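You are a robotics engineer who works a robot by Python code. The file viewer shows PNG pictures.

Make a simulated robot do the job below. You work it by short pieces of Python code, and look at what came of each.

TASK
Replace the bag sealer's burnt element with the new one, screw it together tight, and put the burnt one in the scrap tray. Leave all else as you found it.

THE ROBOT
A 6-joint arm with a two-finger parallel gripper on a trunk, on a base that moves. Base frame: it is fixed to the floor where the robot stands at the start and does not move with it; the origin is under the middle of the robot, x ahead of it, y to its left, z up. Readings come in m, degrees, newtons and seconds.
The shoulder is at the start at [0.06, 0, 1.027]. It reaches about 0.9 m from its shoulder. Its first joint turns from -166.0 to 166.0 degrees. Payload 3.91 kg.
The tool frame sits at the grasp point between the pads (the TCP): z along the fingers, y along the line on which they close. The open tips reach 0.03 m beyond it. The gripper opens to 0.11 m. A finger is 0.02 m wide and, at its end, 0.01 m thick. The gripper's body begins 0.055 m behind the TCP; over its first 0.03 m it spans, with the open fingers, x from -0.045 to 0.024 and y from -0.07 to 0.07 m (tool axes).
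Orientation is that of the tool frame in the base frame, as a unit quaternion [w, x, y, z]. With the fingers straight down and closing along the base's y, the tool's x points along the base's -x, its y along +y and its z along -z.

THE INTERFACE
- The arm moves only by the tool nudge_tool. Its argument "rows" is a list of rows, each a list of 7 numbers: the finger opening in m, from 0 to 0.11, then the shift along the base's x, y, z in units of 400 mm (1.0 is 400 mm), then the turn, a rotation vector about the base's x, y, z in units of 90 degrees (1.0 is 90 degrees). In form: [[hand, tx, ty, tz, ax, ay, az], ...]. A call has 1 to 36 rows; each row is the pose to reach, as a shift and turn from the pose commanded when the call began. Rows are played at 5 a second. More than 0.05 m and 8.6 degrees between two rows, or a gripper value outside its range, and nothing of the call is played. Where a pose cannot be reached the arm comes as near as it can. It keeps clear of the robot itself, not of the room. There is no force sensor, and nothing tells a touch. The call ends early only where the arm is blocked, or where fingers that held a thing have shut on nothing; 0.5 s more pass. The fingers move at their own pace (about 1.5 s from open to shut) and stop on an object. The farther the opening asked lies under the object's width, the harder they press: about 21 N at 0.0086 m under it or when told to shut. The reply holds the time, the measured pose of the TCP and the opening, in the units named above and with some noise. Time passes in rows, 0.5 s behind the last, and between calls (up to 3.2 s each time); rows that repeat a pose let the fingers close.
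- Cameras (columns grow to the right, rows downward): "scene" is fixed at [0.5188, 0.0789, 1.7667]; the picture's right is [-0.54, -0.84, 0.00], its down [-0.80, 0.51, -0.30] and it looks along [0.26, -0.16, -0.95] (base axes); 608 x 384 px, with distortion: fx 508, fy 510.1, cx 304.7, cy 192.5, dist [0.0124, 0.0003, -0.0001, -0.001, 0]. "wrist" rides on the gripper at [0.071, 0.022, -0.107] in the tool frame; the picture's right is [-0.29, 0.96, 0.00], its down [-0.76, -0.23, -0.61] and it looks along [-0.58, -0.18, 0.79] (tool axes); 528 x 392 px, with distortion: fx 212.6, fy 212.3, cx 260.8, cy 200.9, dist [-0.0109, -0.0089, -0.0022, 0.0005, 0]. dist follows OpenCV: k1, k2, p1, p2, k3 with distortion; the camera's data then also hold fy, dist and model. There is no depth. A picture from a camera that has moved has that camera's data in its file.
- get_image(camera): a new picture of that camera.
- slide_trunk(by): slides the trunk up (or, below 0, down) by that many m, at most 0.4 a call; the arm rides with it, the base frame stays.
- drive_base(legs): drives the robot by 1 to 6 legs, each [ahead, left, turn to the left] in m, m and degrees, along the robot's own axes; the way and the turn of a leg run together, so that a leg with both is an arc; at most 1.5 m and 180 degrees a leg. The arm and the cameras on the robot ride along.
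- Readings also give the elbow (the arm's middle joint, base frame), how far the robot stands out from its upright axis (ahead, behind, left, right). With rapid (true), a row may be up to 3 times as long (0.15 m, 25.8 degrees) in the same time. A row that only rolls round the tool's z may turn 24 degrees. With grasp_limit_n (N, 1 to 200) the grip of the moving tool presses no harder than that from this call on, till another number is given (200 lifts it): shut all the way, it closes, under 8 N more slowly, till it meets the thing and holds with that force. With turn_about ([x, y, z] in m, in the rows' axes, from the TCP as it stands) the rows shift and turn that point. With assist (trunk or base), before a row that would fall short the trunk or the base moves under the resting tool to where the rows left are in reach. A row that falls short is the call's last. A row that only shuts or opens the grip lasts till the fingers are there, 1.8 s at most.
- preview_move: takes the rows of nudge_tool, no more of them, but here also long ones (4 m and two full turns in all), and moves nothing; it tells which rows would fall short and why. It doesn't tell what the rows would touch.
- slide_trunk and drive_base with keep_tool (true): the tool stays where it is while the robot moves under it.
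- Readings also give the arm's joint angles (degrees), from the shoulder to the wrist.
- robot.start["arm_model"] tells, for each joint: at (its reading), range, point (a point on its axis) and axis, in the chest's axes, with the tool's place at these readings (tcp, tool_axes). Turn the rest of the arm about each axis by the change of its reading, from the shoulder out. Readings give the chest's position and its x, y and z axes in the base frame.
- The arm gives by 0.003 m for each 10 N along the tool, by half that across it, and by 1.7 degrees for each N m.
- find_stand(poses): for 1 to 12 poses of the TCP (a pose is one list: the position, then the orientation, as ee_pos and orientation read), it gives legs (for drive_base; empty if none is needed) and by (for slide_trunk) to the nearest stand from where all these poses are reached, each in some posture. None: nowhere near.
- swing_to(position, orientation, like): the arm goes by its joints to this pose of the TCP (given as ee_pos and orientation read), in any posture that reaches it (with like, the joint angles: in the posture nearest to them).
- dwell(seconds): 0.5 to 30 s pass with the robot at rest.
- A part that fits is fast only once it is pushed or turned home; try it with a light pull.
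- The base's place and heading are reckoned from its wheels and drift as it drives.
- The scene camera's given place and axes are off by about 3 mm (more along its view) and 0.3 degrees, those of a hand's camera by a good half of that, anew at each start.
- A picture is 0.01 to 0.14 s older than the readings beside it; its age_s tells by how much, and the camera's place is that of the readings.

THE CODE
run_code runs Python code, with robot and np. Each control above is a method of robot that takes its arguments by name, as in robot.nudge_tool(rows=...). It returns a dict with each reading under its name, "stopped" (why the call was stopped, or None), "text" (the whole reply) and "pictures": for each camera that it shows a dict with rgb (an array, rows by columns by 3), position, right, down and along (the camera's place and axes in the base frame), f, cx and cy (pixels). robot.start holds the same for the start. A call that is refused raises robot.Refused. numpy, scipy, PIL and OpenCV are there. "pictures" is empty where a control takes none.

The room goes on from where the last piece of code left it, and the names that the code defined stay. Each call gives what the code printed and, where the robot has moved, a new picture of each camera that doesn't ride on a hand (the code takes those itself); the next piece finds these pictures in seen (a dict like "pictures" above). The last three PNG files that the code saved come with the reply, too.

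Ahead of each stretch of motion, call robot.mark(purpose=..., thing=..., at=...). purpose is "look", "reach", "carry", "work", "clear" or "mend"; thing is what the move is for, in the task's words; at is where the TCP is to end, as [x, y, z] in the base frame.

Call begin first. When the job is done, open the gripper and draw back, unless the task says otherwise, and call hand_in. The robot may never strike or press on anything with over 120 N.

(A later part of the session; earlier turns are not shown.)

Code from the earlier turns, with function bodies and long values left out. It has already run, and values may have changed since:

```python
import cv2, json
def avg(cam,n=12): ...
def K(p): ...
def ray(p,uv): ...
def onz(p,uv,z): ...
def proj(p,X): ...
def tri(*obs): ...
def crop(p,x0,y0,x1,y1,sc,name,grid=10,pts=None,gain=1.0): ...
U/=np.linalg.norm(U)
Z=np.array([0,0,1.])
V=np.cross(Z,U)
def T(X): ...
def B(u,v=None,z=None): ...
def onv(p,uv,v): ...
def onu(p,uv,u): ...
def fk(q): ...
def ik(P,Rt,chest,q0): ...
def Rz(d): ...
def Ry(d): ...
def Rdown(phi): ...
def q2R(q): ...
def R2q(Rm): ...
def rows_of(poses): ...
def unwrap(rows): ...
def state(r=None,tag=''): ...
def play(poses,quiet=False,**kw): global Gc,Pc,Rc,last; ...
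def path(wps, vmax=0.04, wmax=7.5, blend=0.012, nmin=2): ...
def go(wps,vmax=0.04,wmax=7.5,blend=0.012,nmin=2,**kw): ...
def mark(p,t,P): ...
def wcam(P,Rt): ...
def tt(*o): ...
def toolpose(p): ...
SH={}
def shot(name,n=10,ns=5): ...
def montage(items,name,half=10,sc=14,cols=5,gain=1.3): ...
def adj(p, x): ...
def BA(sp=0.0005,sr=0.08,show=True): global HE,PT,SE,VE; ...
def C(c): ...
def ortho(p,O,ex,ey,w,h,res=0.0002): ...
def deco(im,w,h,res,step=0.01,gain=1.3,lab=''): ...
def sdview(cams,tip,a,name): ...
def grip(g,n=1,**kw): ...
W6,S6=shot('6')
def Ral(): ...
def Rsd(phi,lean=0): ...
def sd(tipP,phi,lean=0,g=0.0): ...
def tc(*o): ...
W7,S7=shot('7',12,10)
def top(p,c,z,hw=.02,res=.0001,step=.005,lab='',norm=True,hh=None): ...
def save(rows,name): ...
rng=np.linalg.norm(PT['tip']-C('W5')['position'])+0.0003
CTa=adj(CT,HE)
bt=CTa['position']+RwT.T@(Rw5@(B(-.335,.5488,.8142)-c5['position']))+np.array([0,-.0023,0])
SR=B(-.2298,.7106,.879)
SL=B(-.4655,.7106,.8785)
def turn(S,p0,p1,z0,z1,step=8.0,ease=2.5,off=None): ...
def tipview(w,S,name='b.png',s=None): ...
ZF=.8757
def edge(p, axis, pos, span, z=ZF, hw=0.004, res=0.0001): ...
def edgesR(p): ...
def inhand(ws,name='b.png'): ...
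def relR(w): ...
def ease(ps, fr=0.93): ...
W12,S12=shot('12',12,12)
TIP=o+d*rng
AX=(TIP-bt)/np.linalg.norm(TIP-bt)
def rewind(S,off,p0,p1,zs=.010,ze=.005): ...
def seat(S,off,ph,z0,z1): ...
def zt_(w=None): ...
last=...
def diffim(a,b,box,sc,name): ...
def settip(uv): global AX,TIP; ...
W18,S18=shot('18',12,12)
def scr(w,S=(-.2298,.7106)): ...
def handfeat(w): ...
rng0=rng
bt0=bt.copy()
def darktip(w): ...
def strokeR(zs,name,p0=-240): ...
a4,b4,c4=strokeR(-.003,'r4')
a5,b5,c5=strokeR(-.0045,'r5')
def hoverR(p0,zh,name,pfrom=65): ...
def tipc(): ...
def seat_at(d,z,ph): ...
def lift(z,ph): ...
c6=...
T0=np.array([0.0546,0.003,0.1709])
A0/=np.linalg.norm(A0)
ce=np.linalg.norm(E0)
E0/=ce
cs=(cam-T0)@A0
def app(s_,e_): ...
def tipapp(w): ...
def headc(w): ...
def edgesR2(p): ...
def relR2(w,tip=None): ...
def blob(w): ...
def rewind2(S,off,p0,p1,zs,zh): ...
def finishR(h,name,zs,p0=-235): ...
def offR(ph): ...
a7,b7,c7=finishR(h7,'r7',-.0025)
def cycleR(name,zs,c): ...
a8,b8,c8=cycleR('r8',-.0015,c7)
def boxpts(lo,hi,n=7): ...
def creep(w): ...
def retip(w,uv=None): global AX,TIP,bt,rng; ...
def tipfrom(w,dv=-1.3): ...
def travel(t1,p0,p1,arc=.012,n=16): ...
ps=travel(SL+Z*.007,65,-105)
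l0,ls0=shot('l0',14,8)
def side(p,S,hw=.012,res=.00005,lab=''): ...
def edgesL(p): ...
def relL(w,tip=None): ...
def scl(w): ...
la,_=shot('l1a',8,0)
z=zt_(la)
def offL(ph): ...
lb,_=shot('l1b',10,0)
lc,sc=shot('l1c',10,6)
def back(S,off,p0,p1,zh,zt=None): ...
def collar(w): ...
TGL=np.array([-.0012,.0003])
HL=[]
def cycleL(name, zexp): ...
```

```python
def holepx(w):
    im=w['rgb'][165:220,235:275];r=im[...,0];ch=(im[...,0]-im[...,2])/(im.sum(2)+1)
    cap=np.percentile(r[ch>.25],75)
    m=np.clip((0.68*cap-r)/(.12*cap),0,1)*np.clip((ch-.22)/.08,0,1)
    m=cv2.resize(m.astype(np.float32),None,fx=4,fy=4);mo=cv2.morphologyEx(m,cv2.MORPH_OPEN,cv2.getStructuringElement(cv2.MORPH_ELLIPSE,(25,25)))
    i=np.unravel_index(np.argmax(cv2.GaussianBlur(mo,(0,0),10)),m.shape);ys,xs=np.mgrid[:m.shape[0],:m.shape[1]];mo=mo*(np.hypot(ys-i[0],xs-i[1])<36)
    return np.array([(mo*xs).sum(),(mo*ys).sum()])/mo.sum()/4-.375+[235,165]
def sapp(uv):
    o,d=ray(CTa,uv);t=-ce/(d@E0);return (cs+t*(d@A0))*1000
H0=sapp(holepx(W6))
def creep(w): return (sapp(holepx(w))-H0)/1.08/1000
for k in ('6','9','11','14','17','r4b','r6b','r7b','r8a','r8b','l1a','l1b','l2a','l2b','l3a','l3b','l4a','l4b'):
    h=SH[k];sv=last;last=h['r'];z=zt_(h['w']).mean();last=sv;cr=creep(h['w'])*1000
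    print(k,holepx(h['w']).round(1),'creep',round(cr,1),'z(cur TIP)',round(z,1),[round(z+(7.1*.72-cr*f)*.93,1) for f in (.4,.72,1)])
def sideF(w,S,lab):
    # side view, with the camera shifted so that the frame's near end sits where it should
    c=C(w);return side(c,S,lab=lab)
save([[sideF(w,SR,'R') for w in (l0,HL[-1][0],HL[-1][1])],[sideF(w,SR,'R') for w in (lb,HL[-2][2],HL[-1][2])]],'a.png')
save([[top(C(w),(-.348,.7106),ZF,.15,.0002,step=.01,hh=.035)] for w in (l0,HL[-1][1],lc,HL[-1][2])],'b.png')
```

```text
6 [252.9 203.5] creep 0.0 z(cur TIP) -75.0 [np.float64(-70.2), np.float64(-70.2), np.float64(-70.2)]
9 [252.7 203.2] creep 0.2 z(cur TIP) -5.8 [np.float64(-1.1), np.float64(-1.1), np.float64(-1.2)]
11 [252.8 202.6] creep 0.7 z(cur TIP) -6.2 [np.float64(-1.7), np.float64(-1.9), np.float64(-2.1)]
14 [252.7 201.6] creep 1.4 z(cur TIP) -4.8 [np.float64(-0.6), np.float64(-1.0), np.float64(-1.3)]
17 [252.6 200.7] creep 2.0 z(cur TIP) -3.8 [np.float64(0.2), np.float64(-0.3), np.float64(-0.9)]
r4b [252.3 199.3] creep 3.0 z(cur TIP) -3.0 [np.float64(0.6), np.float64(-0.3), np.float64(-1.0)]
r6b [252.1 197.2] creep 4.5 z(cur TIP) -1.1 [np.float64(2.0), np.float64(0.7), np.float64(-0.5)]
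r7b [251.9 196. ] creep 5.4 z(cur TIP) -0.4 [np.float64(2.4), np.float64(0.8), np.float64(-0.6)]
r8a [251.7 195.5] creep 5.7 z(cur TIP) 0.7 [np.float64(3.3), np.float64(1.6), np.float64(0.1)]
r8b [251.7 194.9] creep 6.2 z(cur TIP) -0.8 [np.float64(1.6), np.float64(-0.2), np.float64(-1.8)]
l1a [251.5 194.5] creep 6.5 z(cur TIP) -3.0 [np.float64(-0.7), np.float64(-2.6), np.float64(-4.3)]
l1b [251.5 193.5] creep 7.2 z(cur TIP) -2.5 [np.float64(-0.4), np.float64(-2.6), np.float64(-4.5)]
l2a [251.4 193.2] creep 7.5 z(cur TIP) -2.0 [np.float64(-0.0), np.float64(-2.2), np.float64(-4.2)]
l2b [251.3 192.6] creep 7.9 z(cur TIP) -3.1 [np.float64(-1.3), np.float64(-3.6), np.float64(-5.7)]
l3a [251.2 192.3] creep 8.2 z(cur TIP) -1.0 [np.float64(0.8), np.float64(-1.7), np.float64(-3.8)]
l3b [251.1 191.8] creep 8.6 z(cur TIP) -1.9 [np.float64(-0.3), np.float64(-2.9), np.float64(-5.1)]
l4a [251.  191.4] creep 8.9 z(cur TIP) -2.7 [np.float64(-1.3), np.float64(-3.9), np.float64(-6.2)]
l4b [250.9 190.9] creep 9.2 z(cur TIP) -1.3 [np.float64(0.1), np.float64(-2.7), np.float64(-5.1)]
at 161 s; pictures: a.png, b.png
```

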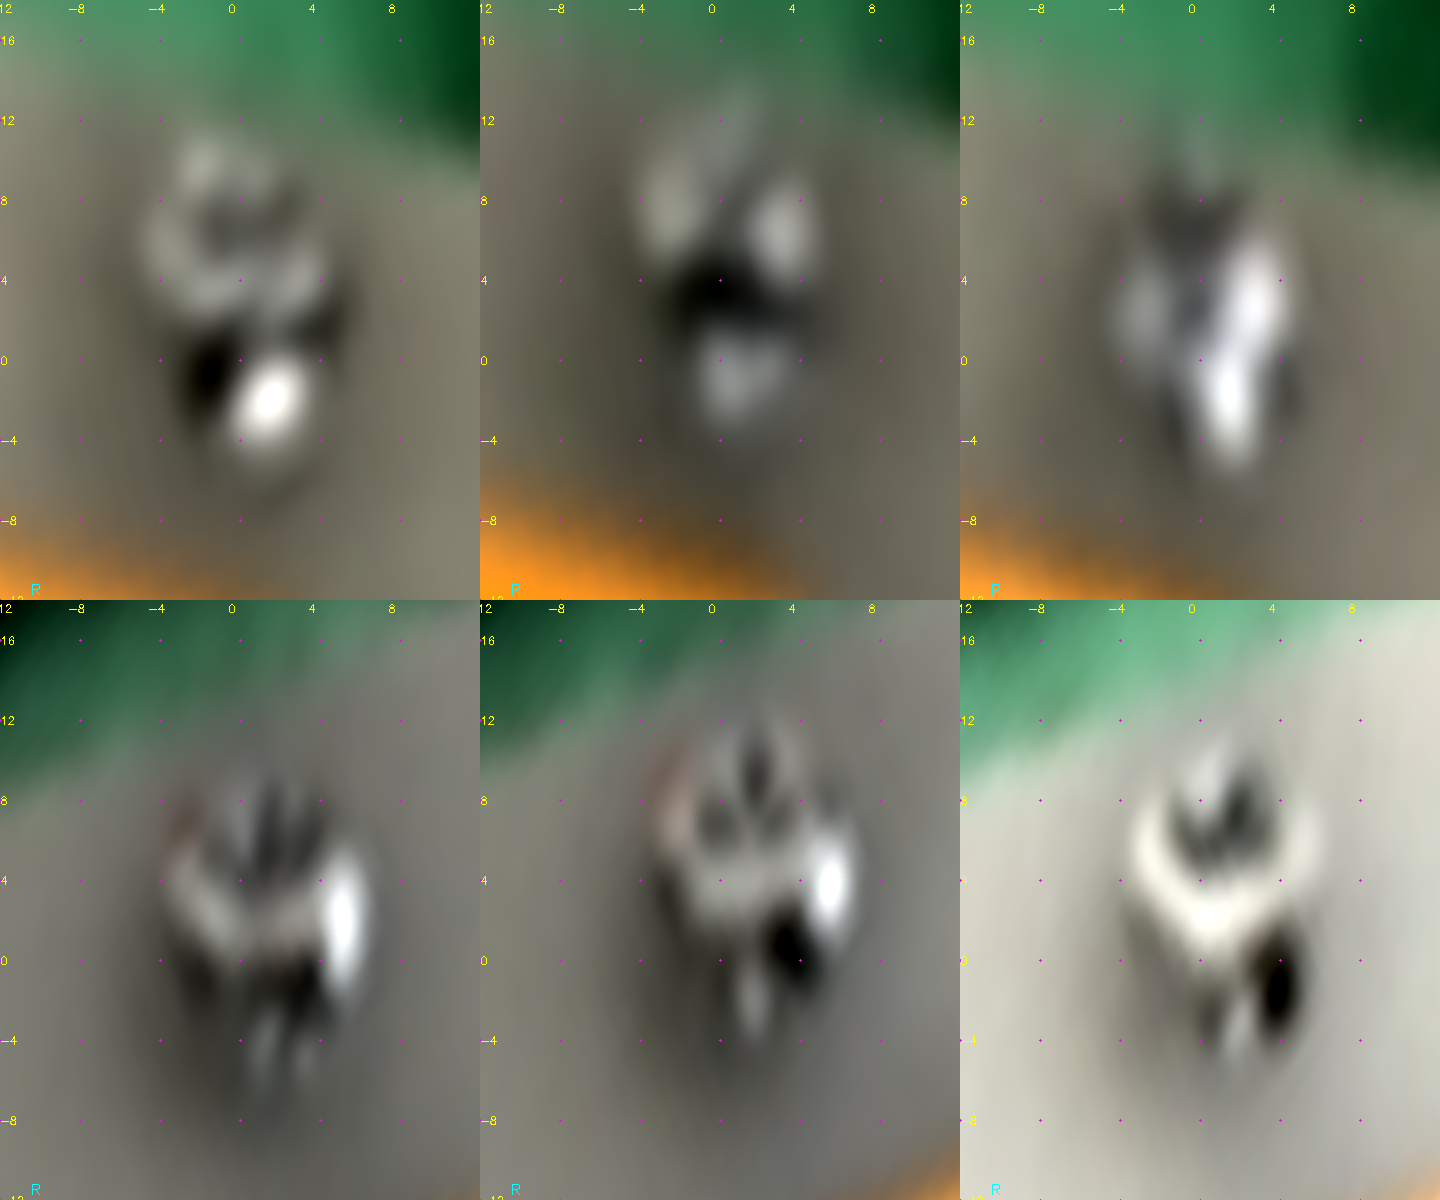

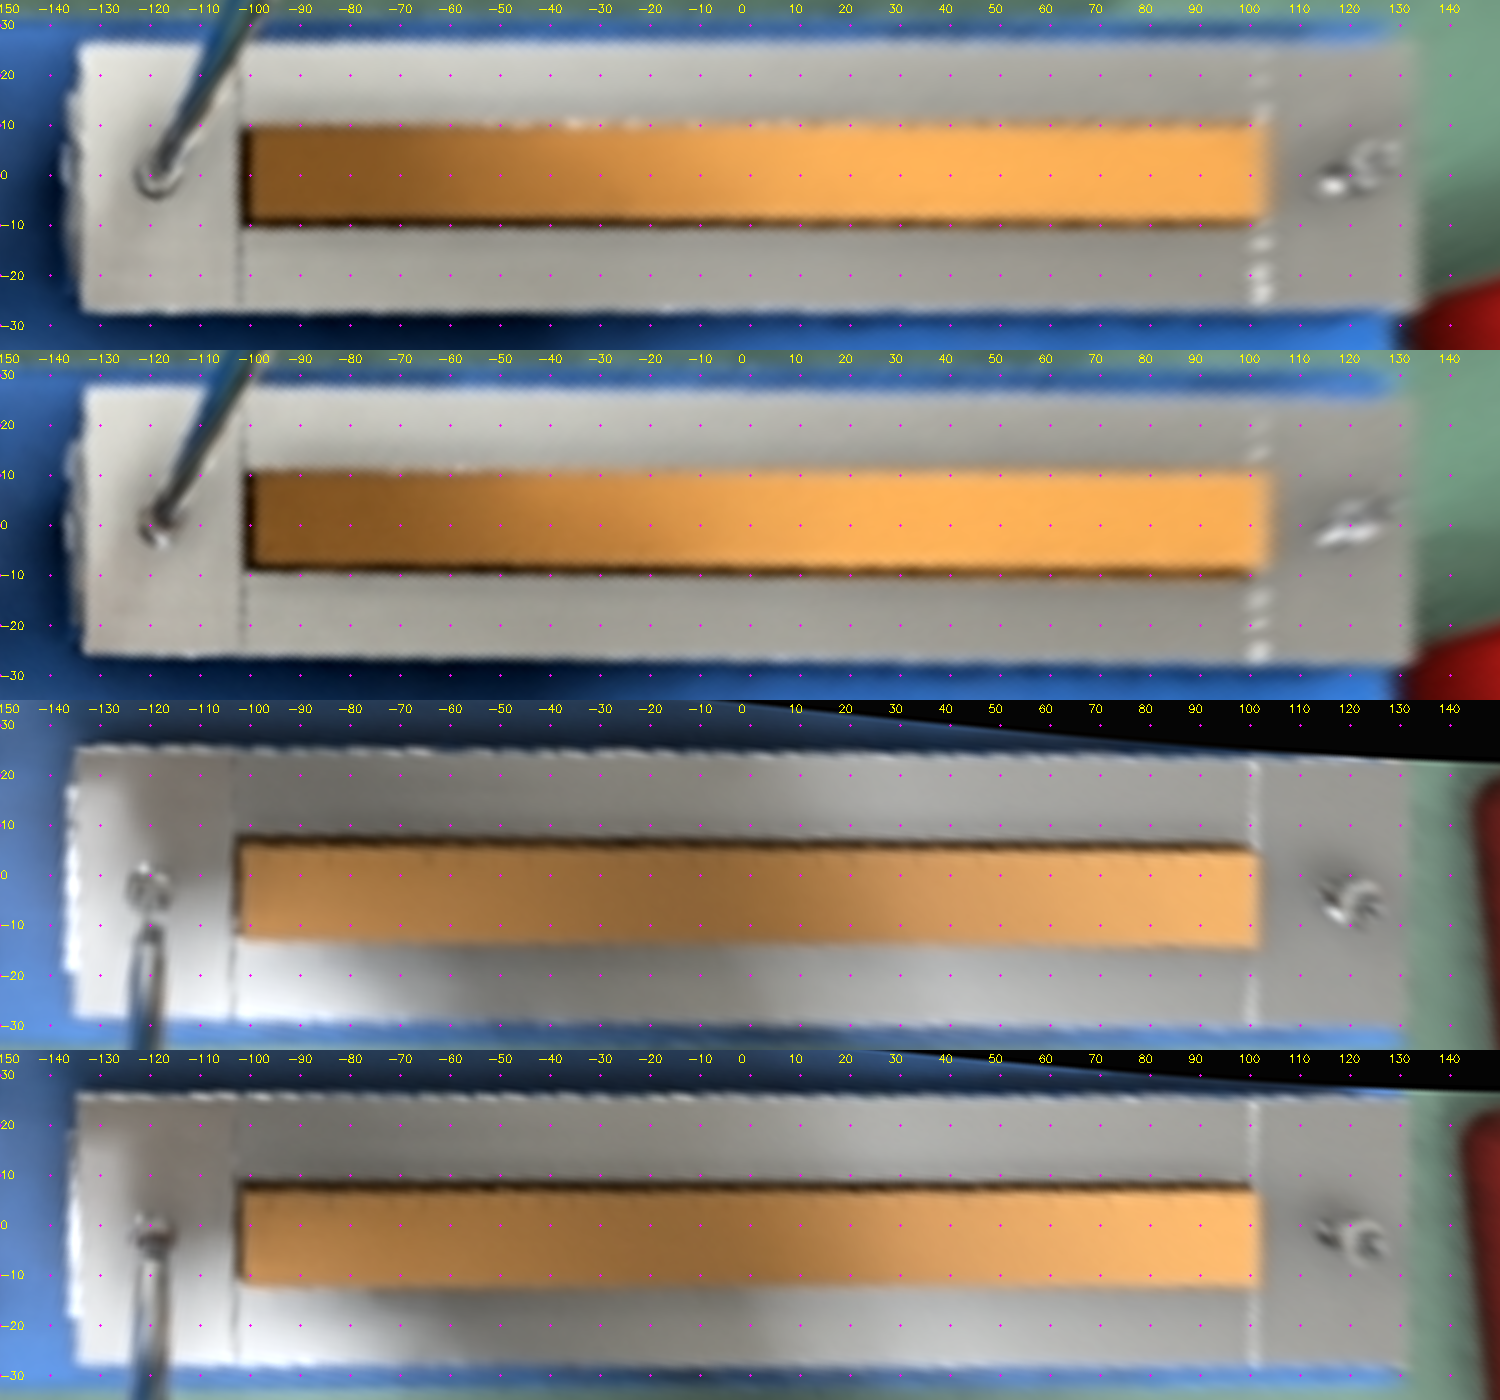

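```python
def retip(w,uv=None):
    global rng,bt,TIP,AX
    cr=creep(w);rng=rng0+cr*.6;bt=bt0+A0*cr*.65+E0*cr*.45
    uv=darktip(w)+np.array([-.25,-2.4]) if uv is None else np.array(uv);o,d=ray(CTa,uv)
    TIP=o+d*rng;AX=(TIP-bt)/np.linalg.norm(TIP-bt);print('  creep',round(cr*1000,1),'TIP',TIP)
def offL(ph): return B(np.interp(ph,[-105,-35,60,100],[0,-.0008,-.0015,-.001]),np.interp(ph,[-105,-35,60,100],[.001,.0003,-.0012,-.0018]),0)
TGL=np.array([-.0013,0.0]);UVT=(245,62.4)
def cycleL(name,zc,zmax):
    ps=back(SL,offL,100,-105,zc+.0115);play(ps,rapid=True,quiet=True)
    h,_=shot(name+'h',8,0);retip(h,UVT);e=relL(h);d=TGL-e[:2];assert np.linalg.norm(d)<.0035
    seat_at(B(d[0],d[1],0),zc,-105)
    a,_=shot(name+'a',6,0);z=zt_(a);print('  seated z',z);relL(a)
    assert z.mean()<zmax*1000,'not seated'
    play(ease(turn(SL,-105,100,zc+.0005,zc+.0009,step=9.4,off=offL),.8),rapid=True,quiet=True)
    b,_=shot(name+'b',8,0);z2=zt_(b);print('  end z',z2,'collar',collar(b));relL(b);HL.append((h,a,b,z.mean(),z2.mean()))
for i,zc in ((5,-.0055),(6,-.005)): cycleL('l%d'%i,zc,zc+.0065)
save([[scl(h[j]) for h in (HL[0],)+tuple(HL[-3:])] for j in range(3)],'a.png')
```

```text
l5h cam-tcp [-0.4679  0.7036  1.0703] err [ 0.19 -2.16  1.33] rot [-0.07 -0.31 -0.05]
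  creep 9.6 TIP [ 0.0562 -0.001   0.1765]
  edges [-0.4807 -0.4801  0.6827  0.7372] tip-screw [ 0.1 -0.6  6.8]
l5a cam-tcp [-0.4698  0.709   1.0632] err [-1.13  1.02  4.54] rot [-0.18 -0.07  0.03]
  seated z [-2.5 -1.  -1.6]
  edges [-0.4817 -0.4818  0.6861  0.7407] tip-screw [-2.1 -0.6 -0.5]
l5b cam-tcp [-0.4669  0.7142  1.0619] err [-0.26  0.59  2.92] rot [ 0.31 -0.11 -0.08]
  end z [-2.3 -2.2 -2.2] collar [250.5  116.77]
  edges [-0.4827 -0.483   0.6821  0.7372] tip-screw [ 0.3  0.6 -1.7]
l6h cam-tcp [-0.4671  0.7068  1.0715] err [ 0.29 -0.32  1.34] rot [ 0.04 -0.12 -0.17]
  creep 10.4 TIP [ 0.0562 -0.001   0.1769]
  edges [-0.4804 -0.4803  0.6839  0.7384] tip-screw [-0.5  0.3  7.4]
l6a cam-tcp [-0.4695  0.7072  1.063 ] err [-1.51 -0.05  3.39] rot [ 0.11  0.07 -0.12]
  seated z [-1.7 -1.6 -1.5]
  edges [-0.4819 -0.4816  0.6851  0.7398] tip-screw [-2.3 -0.8 -1.1]
l6b cam-tcp [-0.4668  0.7141  1.061 ] err [-0.11  0.83  1.05] rot [-0.05 -0.22  0.1 ]
  end z [-2.9 -3.5 -1.4] collar [250.36 116.29]
  edges [-0.4822 -0.4824  0.6818  0.7368] tip-screw [ 0.3  0.1 -3. ]
at 180 s; pictures: scene, a.png
```

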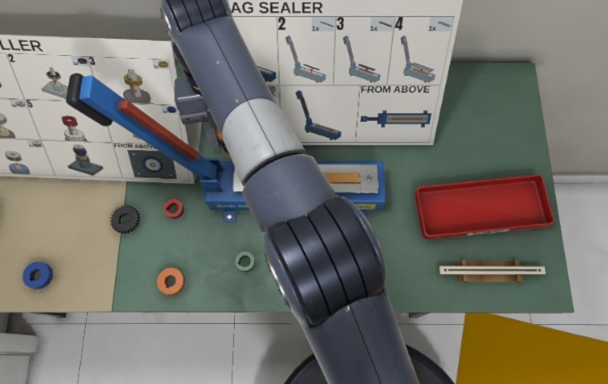

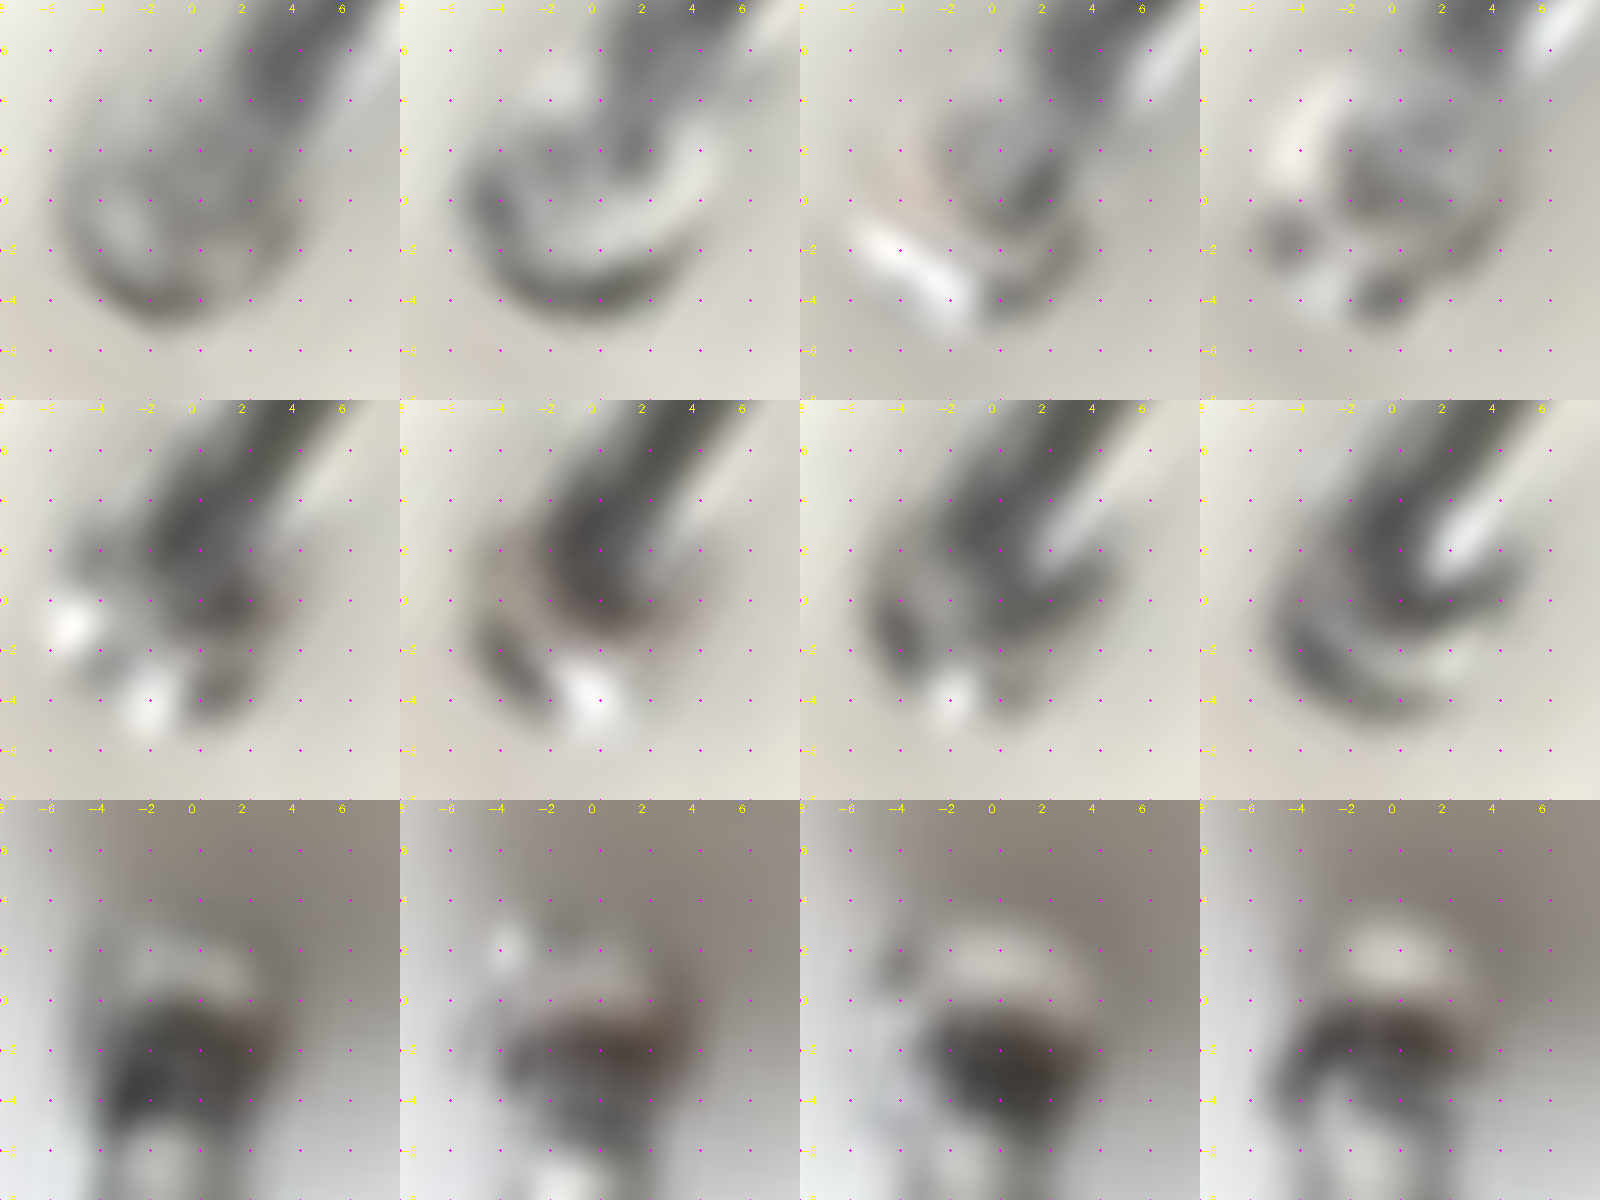

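```python
def widths(w):
    p=dict(CTa);p['rgb']=w['rgb'];n=np.cross(A0,p['position']-T0);n/=np.linalg.norm(n)
    cr=creep(w)*1.08;out=[]
    for s0,s1 in ((-.194,-.187),(-.110,-.103)):
        o=ortho(p,T0,A0,n,(s0+cr,s1+cr),(-.026,.026),.00005);o=(np.clip(o,0,255)/255)**2.2;o=o.mean(1);y=26-np.arange(len(o))*.05
        a=o[:,0]-o[:,1];e=[]
        hw=17 if s0<-.15 else 13.7;c=(y*np.clip(a,0,None)**.1*(a>.1*a.max())).sum()/(np.clip(a,0,None)**.1*(a>.1*a.max())).sum()
        for sg in (1,-1):
            m=np.abs(y-(c+sg*hw))<2.2;g=np.gradient(a)[m]*sg;wt=np.clip(g-.5*g.max(),0,None);e.append((wt*y[m]).sum()/wt.sum())
        out+=[e[0]-e[1],(e[0]+e[1])/2]
    return np.array(out)
yh=None
for k in ('6','7','10','11','14','17','r4b','r6b','r7b','r8b','l0','l1b','l2h','l2b','l3h','l3b','l4h','l4b','l5h','l5b','l6h','l6b'):
    w=SH[k]['w'];o,d=ray(CTa,holepx(w))
    if yh is None:
        t=-(ce-.0155)/(d@E0);X0=o+t*d;yh=X0[1]
    X=o+d*(yh-o[1])/d[1]
    print(k,round(creep(w)*1000,1),widths(w).round(2),'hole ds,dx',round((X-X0)@A0*1000,1),round((X-X0)@E0*1000,1))
cs_=[]
for w in (W7,l0,SH['l6h']['w'],SH['l6b']['w']):
    p=dict(CTa);p['rgb']=w['rgb'];cs_.append(p)
sdview(cs_,T0,A0,'a.png')
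```

```text
6 0.0 [32.62 -0.55 26.78 -0.49] hole ds,dx 0.0 -0.0
7 0.1 [30.97  0.77 27.57 -0.8 ] hole ds,dx 0.1 -0.0
10 0.4 [33.42 -0.37 28.08 -0.34] hole ds,dx 0.2 0.3
11 0.7 [33.8  -0.21 27.2  -0.81] hole ds,dx 0.6 0.0
14 1.4 [33.13 -0.61 27.46 -1.25] hole ds,dx 1.2 0.1
17 2.0 [32.57 -1.   27.65 -1.42] hole ds,dx 1.8 0.1
r4b 3.0 [32.54 -1.15 27.44 -1.8 ] hole ds,dx 2.5 0.5
r6b 4.5 [31.65 -1.82 27.79 -2.37] hole ds,dx 3.8 0.5
r7b 5.4 [31.76 -2.   27.87 -2.44] hole ds,dx 4.6 0.5
r8b 6.2 [31.45 -2.44 27.97 -2.57] hole ds,dx 5.2 0.9
l0 6.5 [33.68 -1.35 26.91 -1.27] hole ds,dx 5.3 1.2
l1b 7.2 [30.94 -2.8  27.62 -2.78] hole ds,dx 6.2 0.9
l2h 7.5 [33.32 -1.7  26.66 -1.6 ] hole ds,dx 6.3 1.1
l2b 7.9 [31.05 -2.95 27.72 -2.8 ] hole ds,dx 6.5 1.3
l3h 8.2 [33.72 -1.81 26.91 -2.  ] hole ds,dx 6.8 1.3
l3b 8.6 [31.25 -3.14 27.76 -2.85] hole ds,dx 7.0 1.5
l4h 8.9 [33.06 -2.3  27.12 -2.46] hole ds,dx 7.2 1.5
l4b 9.2 [31.24 -3.24 27.73 -2.94] hole ds,dx 7.4 1.7
l5h 9.6 [33.65 -2.19 28.24 -3.21] hole ds,dx 7.6 1.9
l5b 10.0 [31.4  -3.53 27.6  -3.06] hole ds,dx 7.9 1.9
l6h 10.4 [33.82 -2.39 28.1  -3.51] hole ds,dx 8.2 2.0
l6b 10.7 [31.63 -3.55 27.65 -3.2 ] hole ds,dx 8.5 2.0
at 180 s; pictures: a.png
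```

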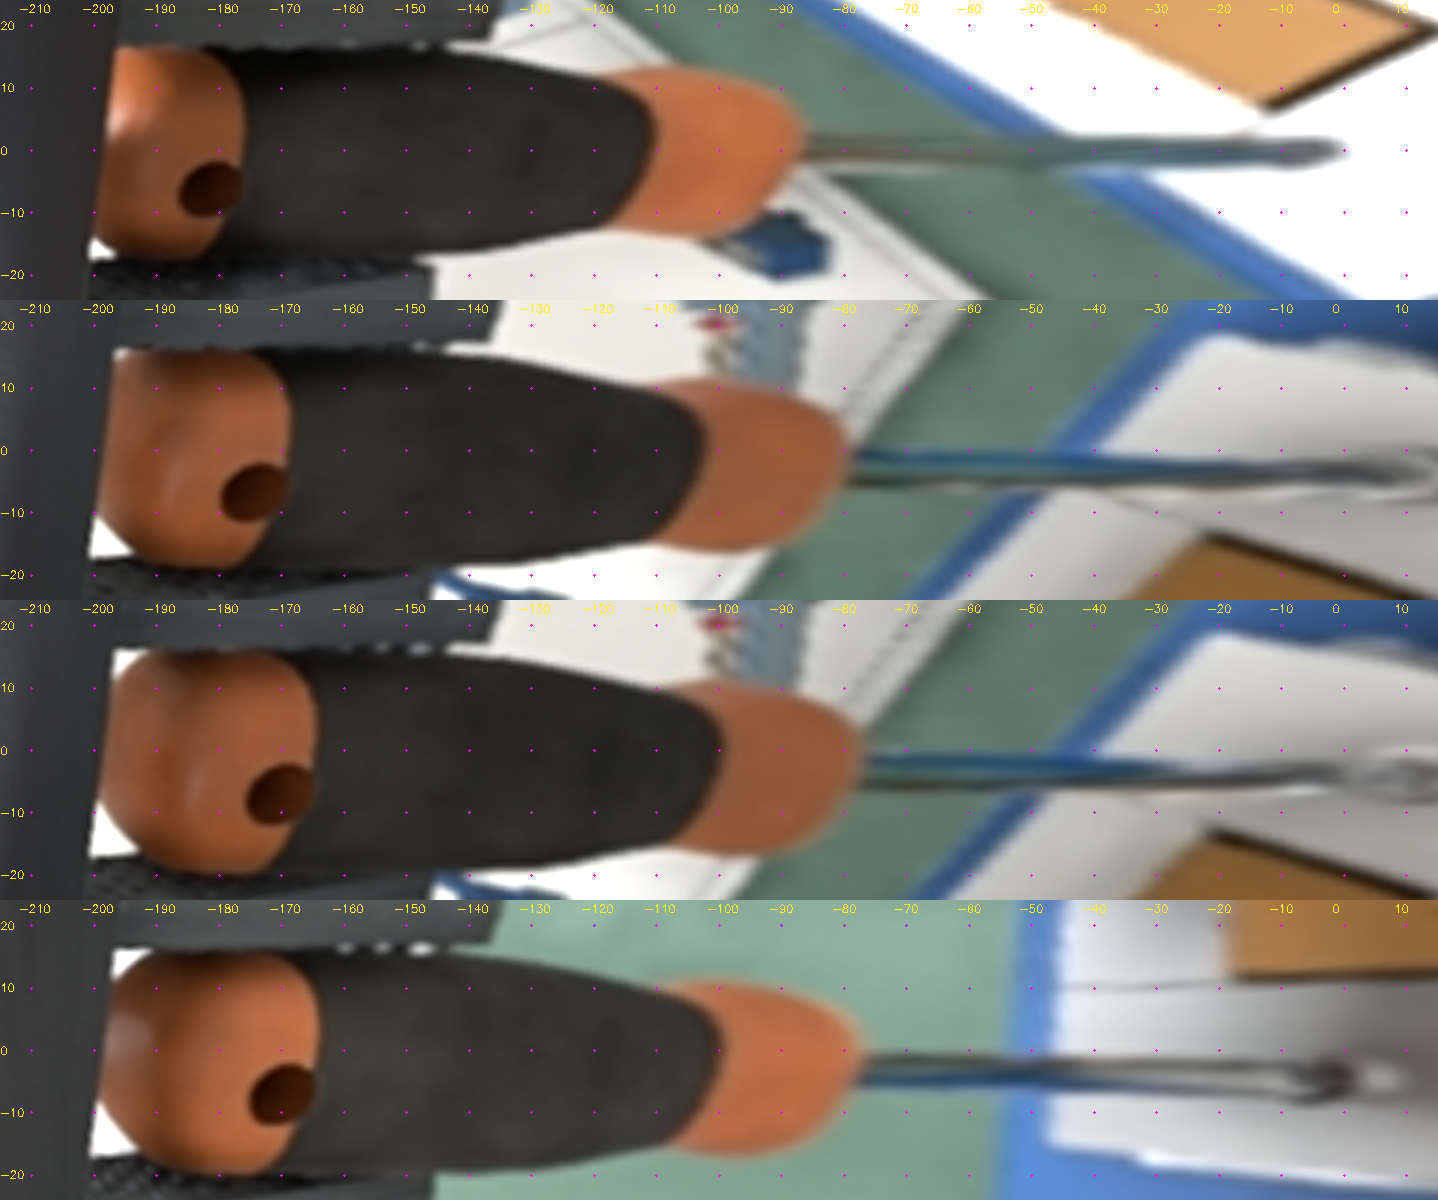

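```python
lift(.014,100);lc6,_=shot('l6c',16,0);relL(lc6)
def big(w,hw=.02):
    c=C(w);e=edgesL(c);im=ortho(c,B(e[:2].mean()+.4816-.4655,e[2:].mean(),ZF),U,V,(-hw,hw),(-.03,.03),.0001)
    return deco(im,(-hw,hw),(-.03,.03),.0001,.005,230/np.percentile(im,98))
save([[scl(w) for w in (lc,lc6,l0,SH['l6h']['w'])]],'a.png')
save([[big(w) for w in (lc,lc6,l0,SH['l6h']['w'])]],'b.png')
crop(lc6,222,40,268,80,20,'c.png',grid=5,gain=1.5)
```

```text
l6c cam-tcp [-0.4669  0.7131  1.0798] err [-0.19 -0.18  1.23] rot [-0.31 -0.21 -0.17]
  edges [-0.4826 -0.4819  0.681   0.736 ] tip-screw [ 0.2 -1.  15.8]
at 181 s; pictures: scene, a.png, b.png, c.png
```

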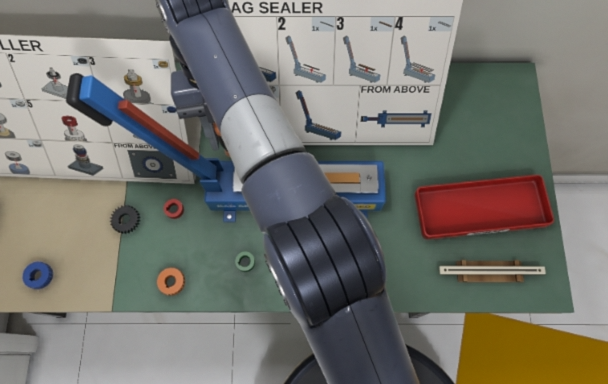

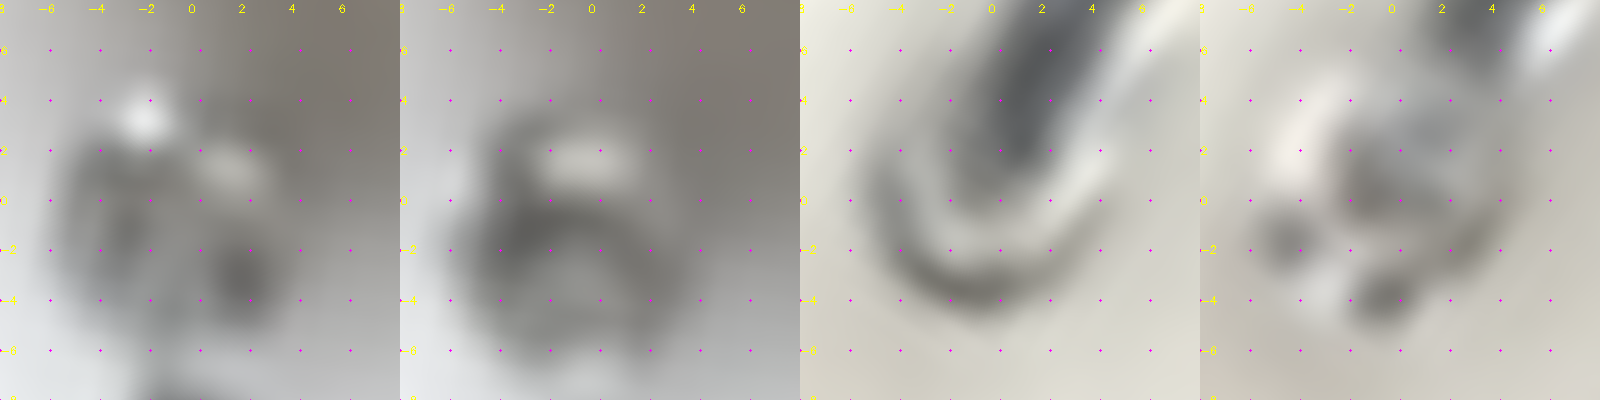

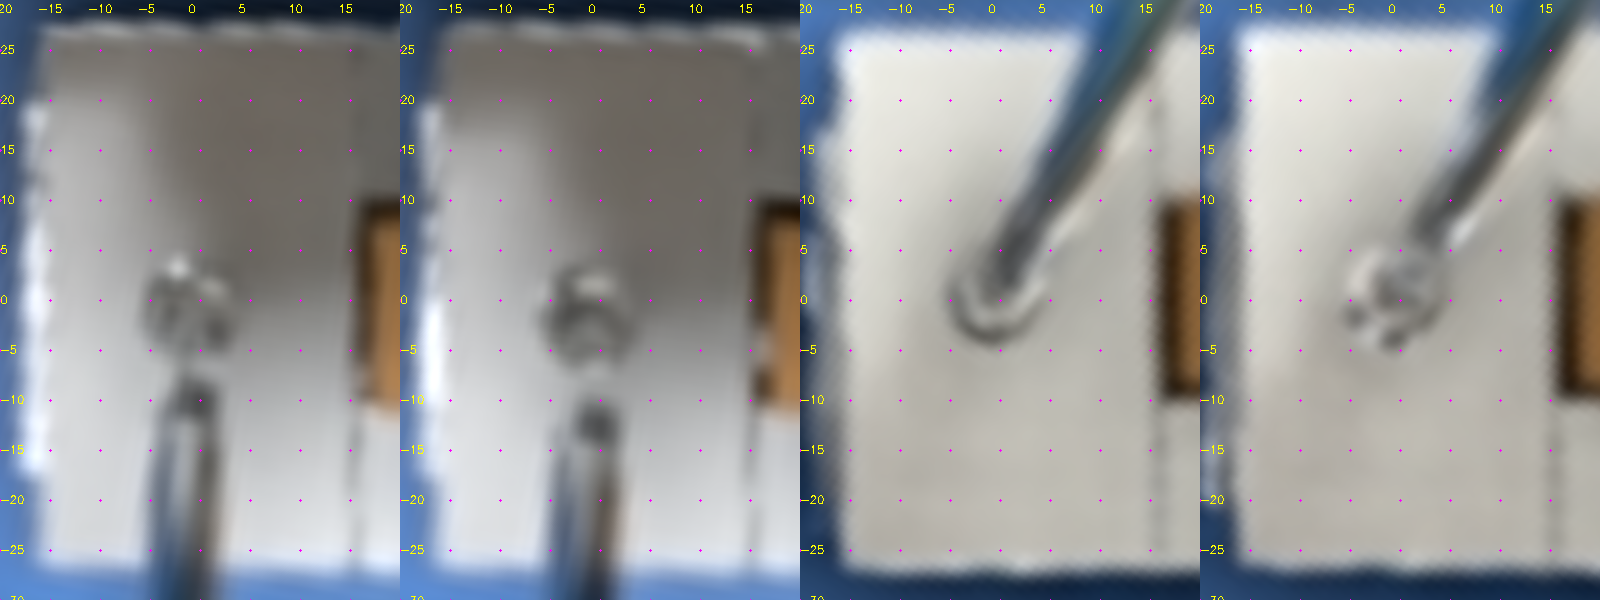

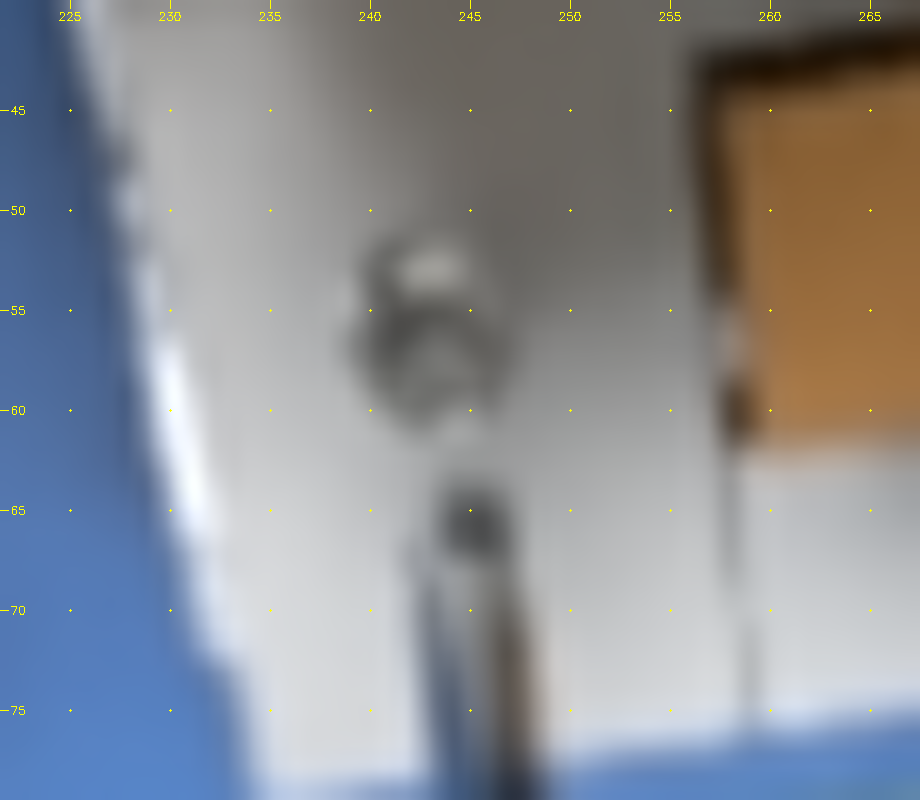

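```python
def cycleL(name,zc,zmax,prev):
    retip(prev,darktip(prev)+[-.3,-2.3]);print('  uv',darktip(prev))
    z0=(tipc()-SL)[2]
    play(rewind2(SL,offL,100,-105,z0,zc+.0115),rapid=True,quiet=True)
    h,_=shot(name+'h',10,0);e=relL(h);d=TGL-e[:2];assert np.linalg.norm(d)<.0035
    seat_at(B(d[0],d[1],0),zc,-105)
    a,_=shot(name+'a',6,0);z=zt_(a);print('  seated z',z);relL(a)
    assert z.mean()<zmax*1000,'not seated'
    play(ease(turn(SL,-105,100,zc+.0005,zc+.0009,step=9.4,off=offL),.8),rapid=True,quiet=True)
    b,_=shot(name+'b',8,0);z2=zt_(b);print('  end z',z2)
    lift(.015,100);c,_=shot(name+'c',12,0);relL(c);HL.append((h,a,b,c));return c
def darktip(w,y0=61):
    g=w['rgb'][y0:71,241:249].mean(2);wt=np.clip(g.min()+20-g,0,None);ys,xs=np.mgrid[y0:71,241:249]
    return np.array([(wt*xs).sum(),(wt*ys).sum()])/wt.sum()
print(darktip(lc6,63))
_dt=darktip;darktip=lambda w:_dt(w,63)
TGL=np.array([-.0011,0.0])
lc7=cycleL('l7',-.0038,.0022,lc6)
save([[scl(w) for w in HL[-1]],[scl(w) for w in (lc,lc6,lc7,lc7)]],'a.png');crop(lc7,222,40,268,80,20,'c.png',grid=5,gain=1.5)
```

```text
[245.4406  66.0404]
  creep 10.6 TIP [ 0.0549 -0.0013  0.177 ]
  uv [245.4406  66.0404]
l7h cam-tcp [-0.4667  0.708   1.0729] err [0.55 0.52 1.48] rot [0.02 0.06 0.04]
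  edges [-0.4814 -0.4809  0.6846  0.7391] tip-screw [-0.1  0.2  9.2]
l7a cam-tcp [-0.468   0.7071  1.0626] err [ 0.22 -0.11  2.14] rot [0.07 0.08 0.11]
  seated z [-2.2 -1.7  0.1]
  edges [-0.4811 -0.4809  0.6835  0.7379] tip-screw [-1.6  0.7 -1.2]
l7b cam-tcp [-0.4681  0.7143  1.0623] err [-1.43  1.05  1.49] rot [ 0.11 -0.18 -0.17]
  end z [-1.9 -1.9 -1.1]
l7c cam-tcp [-0.4682  0.7136  1.0805] err [-1.55  0.32  1.24] rot [-0.31 -0.16 -0.27]
  edges [-0.4843 -0.4839  0.6816  0.7365] tip-screw [ 0.5 -1.  16.8]
at 192 s; pictures: scene, a.png, c.png
```

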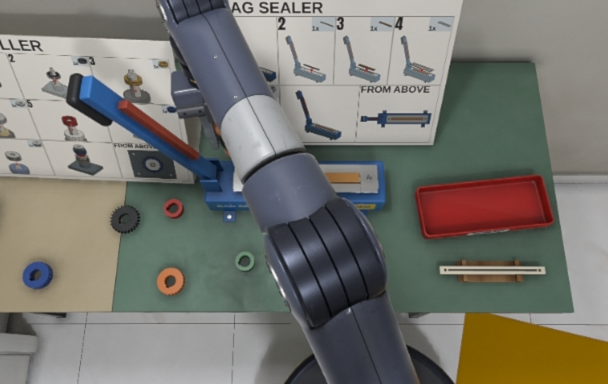

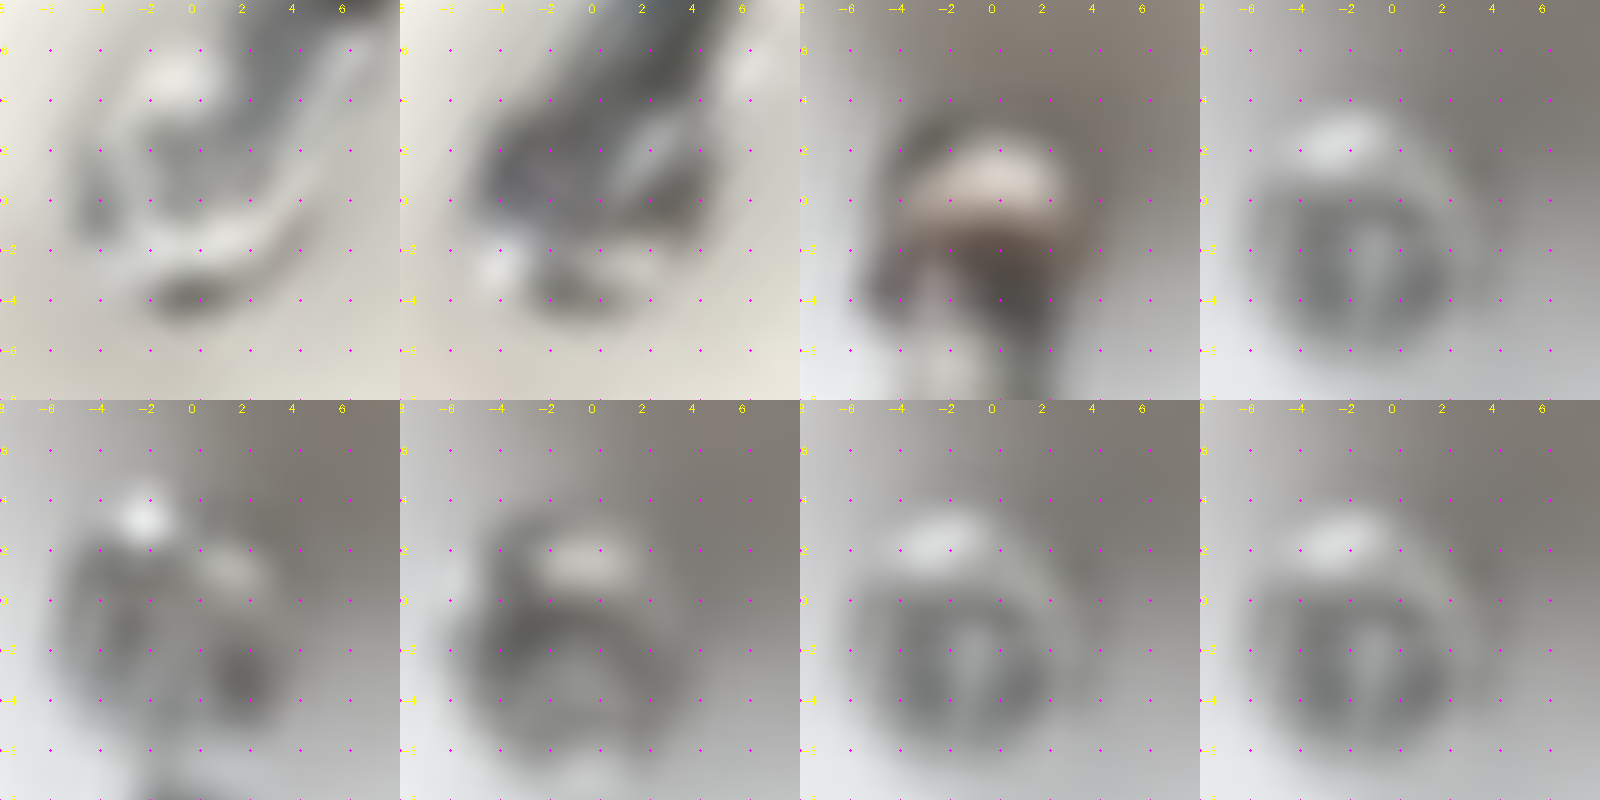

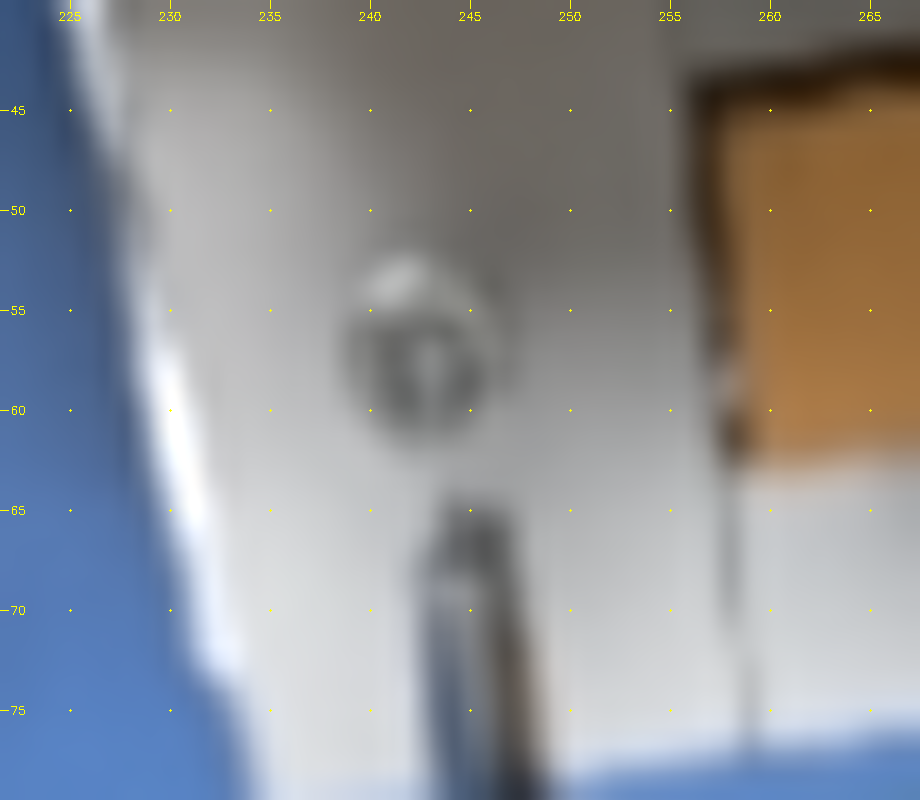

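```python
lc8=cycleL('l8',-.0032,.003,lc7)
lc9=cycleL('l9',-.0028,.0035,lc8)
save([[scl(w) for w in HL[-2]],[scl(w) for w in HL[-1]]],'a.png');crop(lc9,222,40,268,80,20,'c.png',grid=5,gain=1.5)
```

```text
creep 11.5 TIP [ 0.0533 -0.0014  0.1774]
  uv [245.8122  67.6781]
l8h cam-tcp [-0.4672  0.7065  1.072 ] err [-0.14 -1.08  0.  ] rot [-0.13 -0.33  0.18]
  edges [-0.4815 -0.4809  0.6828  0.7372] tip-screw [ 0.5 -0.   8.3]
l8a cam-tcp [-0.4687  0.7064  1.0631] err [ 0.04 -1.25  2.11] rot [ 0.43 -0.09  0.19]
  seated z [-1.1 -1.1 -0. ]
  edges [-0.4814 -0.4813  0.6837  0.7381] tip-screw [-1.5  0.8 -0.6]
l8b cam-tcp [-0.4662  0.7134  1.063 ] err [0.53 0.31 1.62] rot [ 0.34 -0.18 -0.07]
  end z [-0.6 -1.2  0.2]
l8c cam-tcp [-0.4677  0.7126  1.08  ] err [-0.99 -0.47  0.82] rot [ 0.23 -0.25 -0.21]
  edges [-0.4831 -0.483   0.6819  0.7366] tip-screw [ 0.3 -0.3 16.3]
  creep 12.5 TIP [ 0.0524 -0.0026  0.1778]
  uv [245.1574  68.8506]
l9h cam-tcp [-0.4675  0.7074  1.0729] err [-0.46 -0.55  0.31] rot [-0.11 -0.28  0.14]
  edges [-0.4822 -0.4816  0.6833  0.7377] tip-screw [0.7 0.1 9. ]
l9a cam-tcp [-0.4695  0.7072  1.0637] err [-0.64 -0.61  2.09] rot [ 0.03 -0.46  0.16]
  seated z [-0.5 -0.7  0. ]
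  edges [-0.4818 -0.4813  0.6835  0.738 ] tip-screw [-1.1  0.1 -0.2]
l9b cam-tcp [-0.4676  0.7128  1.0634] err [-0.87  0.1   1.4 ] rot [ 0.04 -0.   -0.25]
  end z [-0.4 -1.   0.6]
l9c cam-tcp [-0.4672  0.7129  1.0808] err [-0.52  0.15  1.46] rot [-0.06 -0.15 -0.44]
  edges [-0.4824 -0.4821  0.6819  0.7367] tip-screw [-0.4 -0.6 17. ]
at 214 s; pictures: scene, a.png, c.png
```

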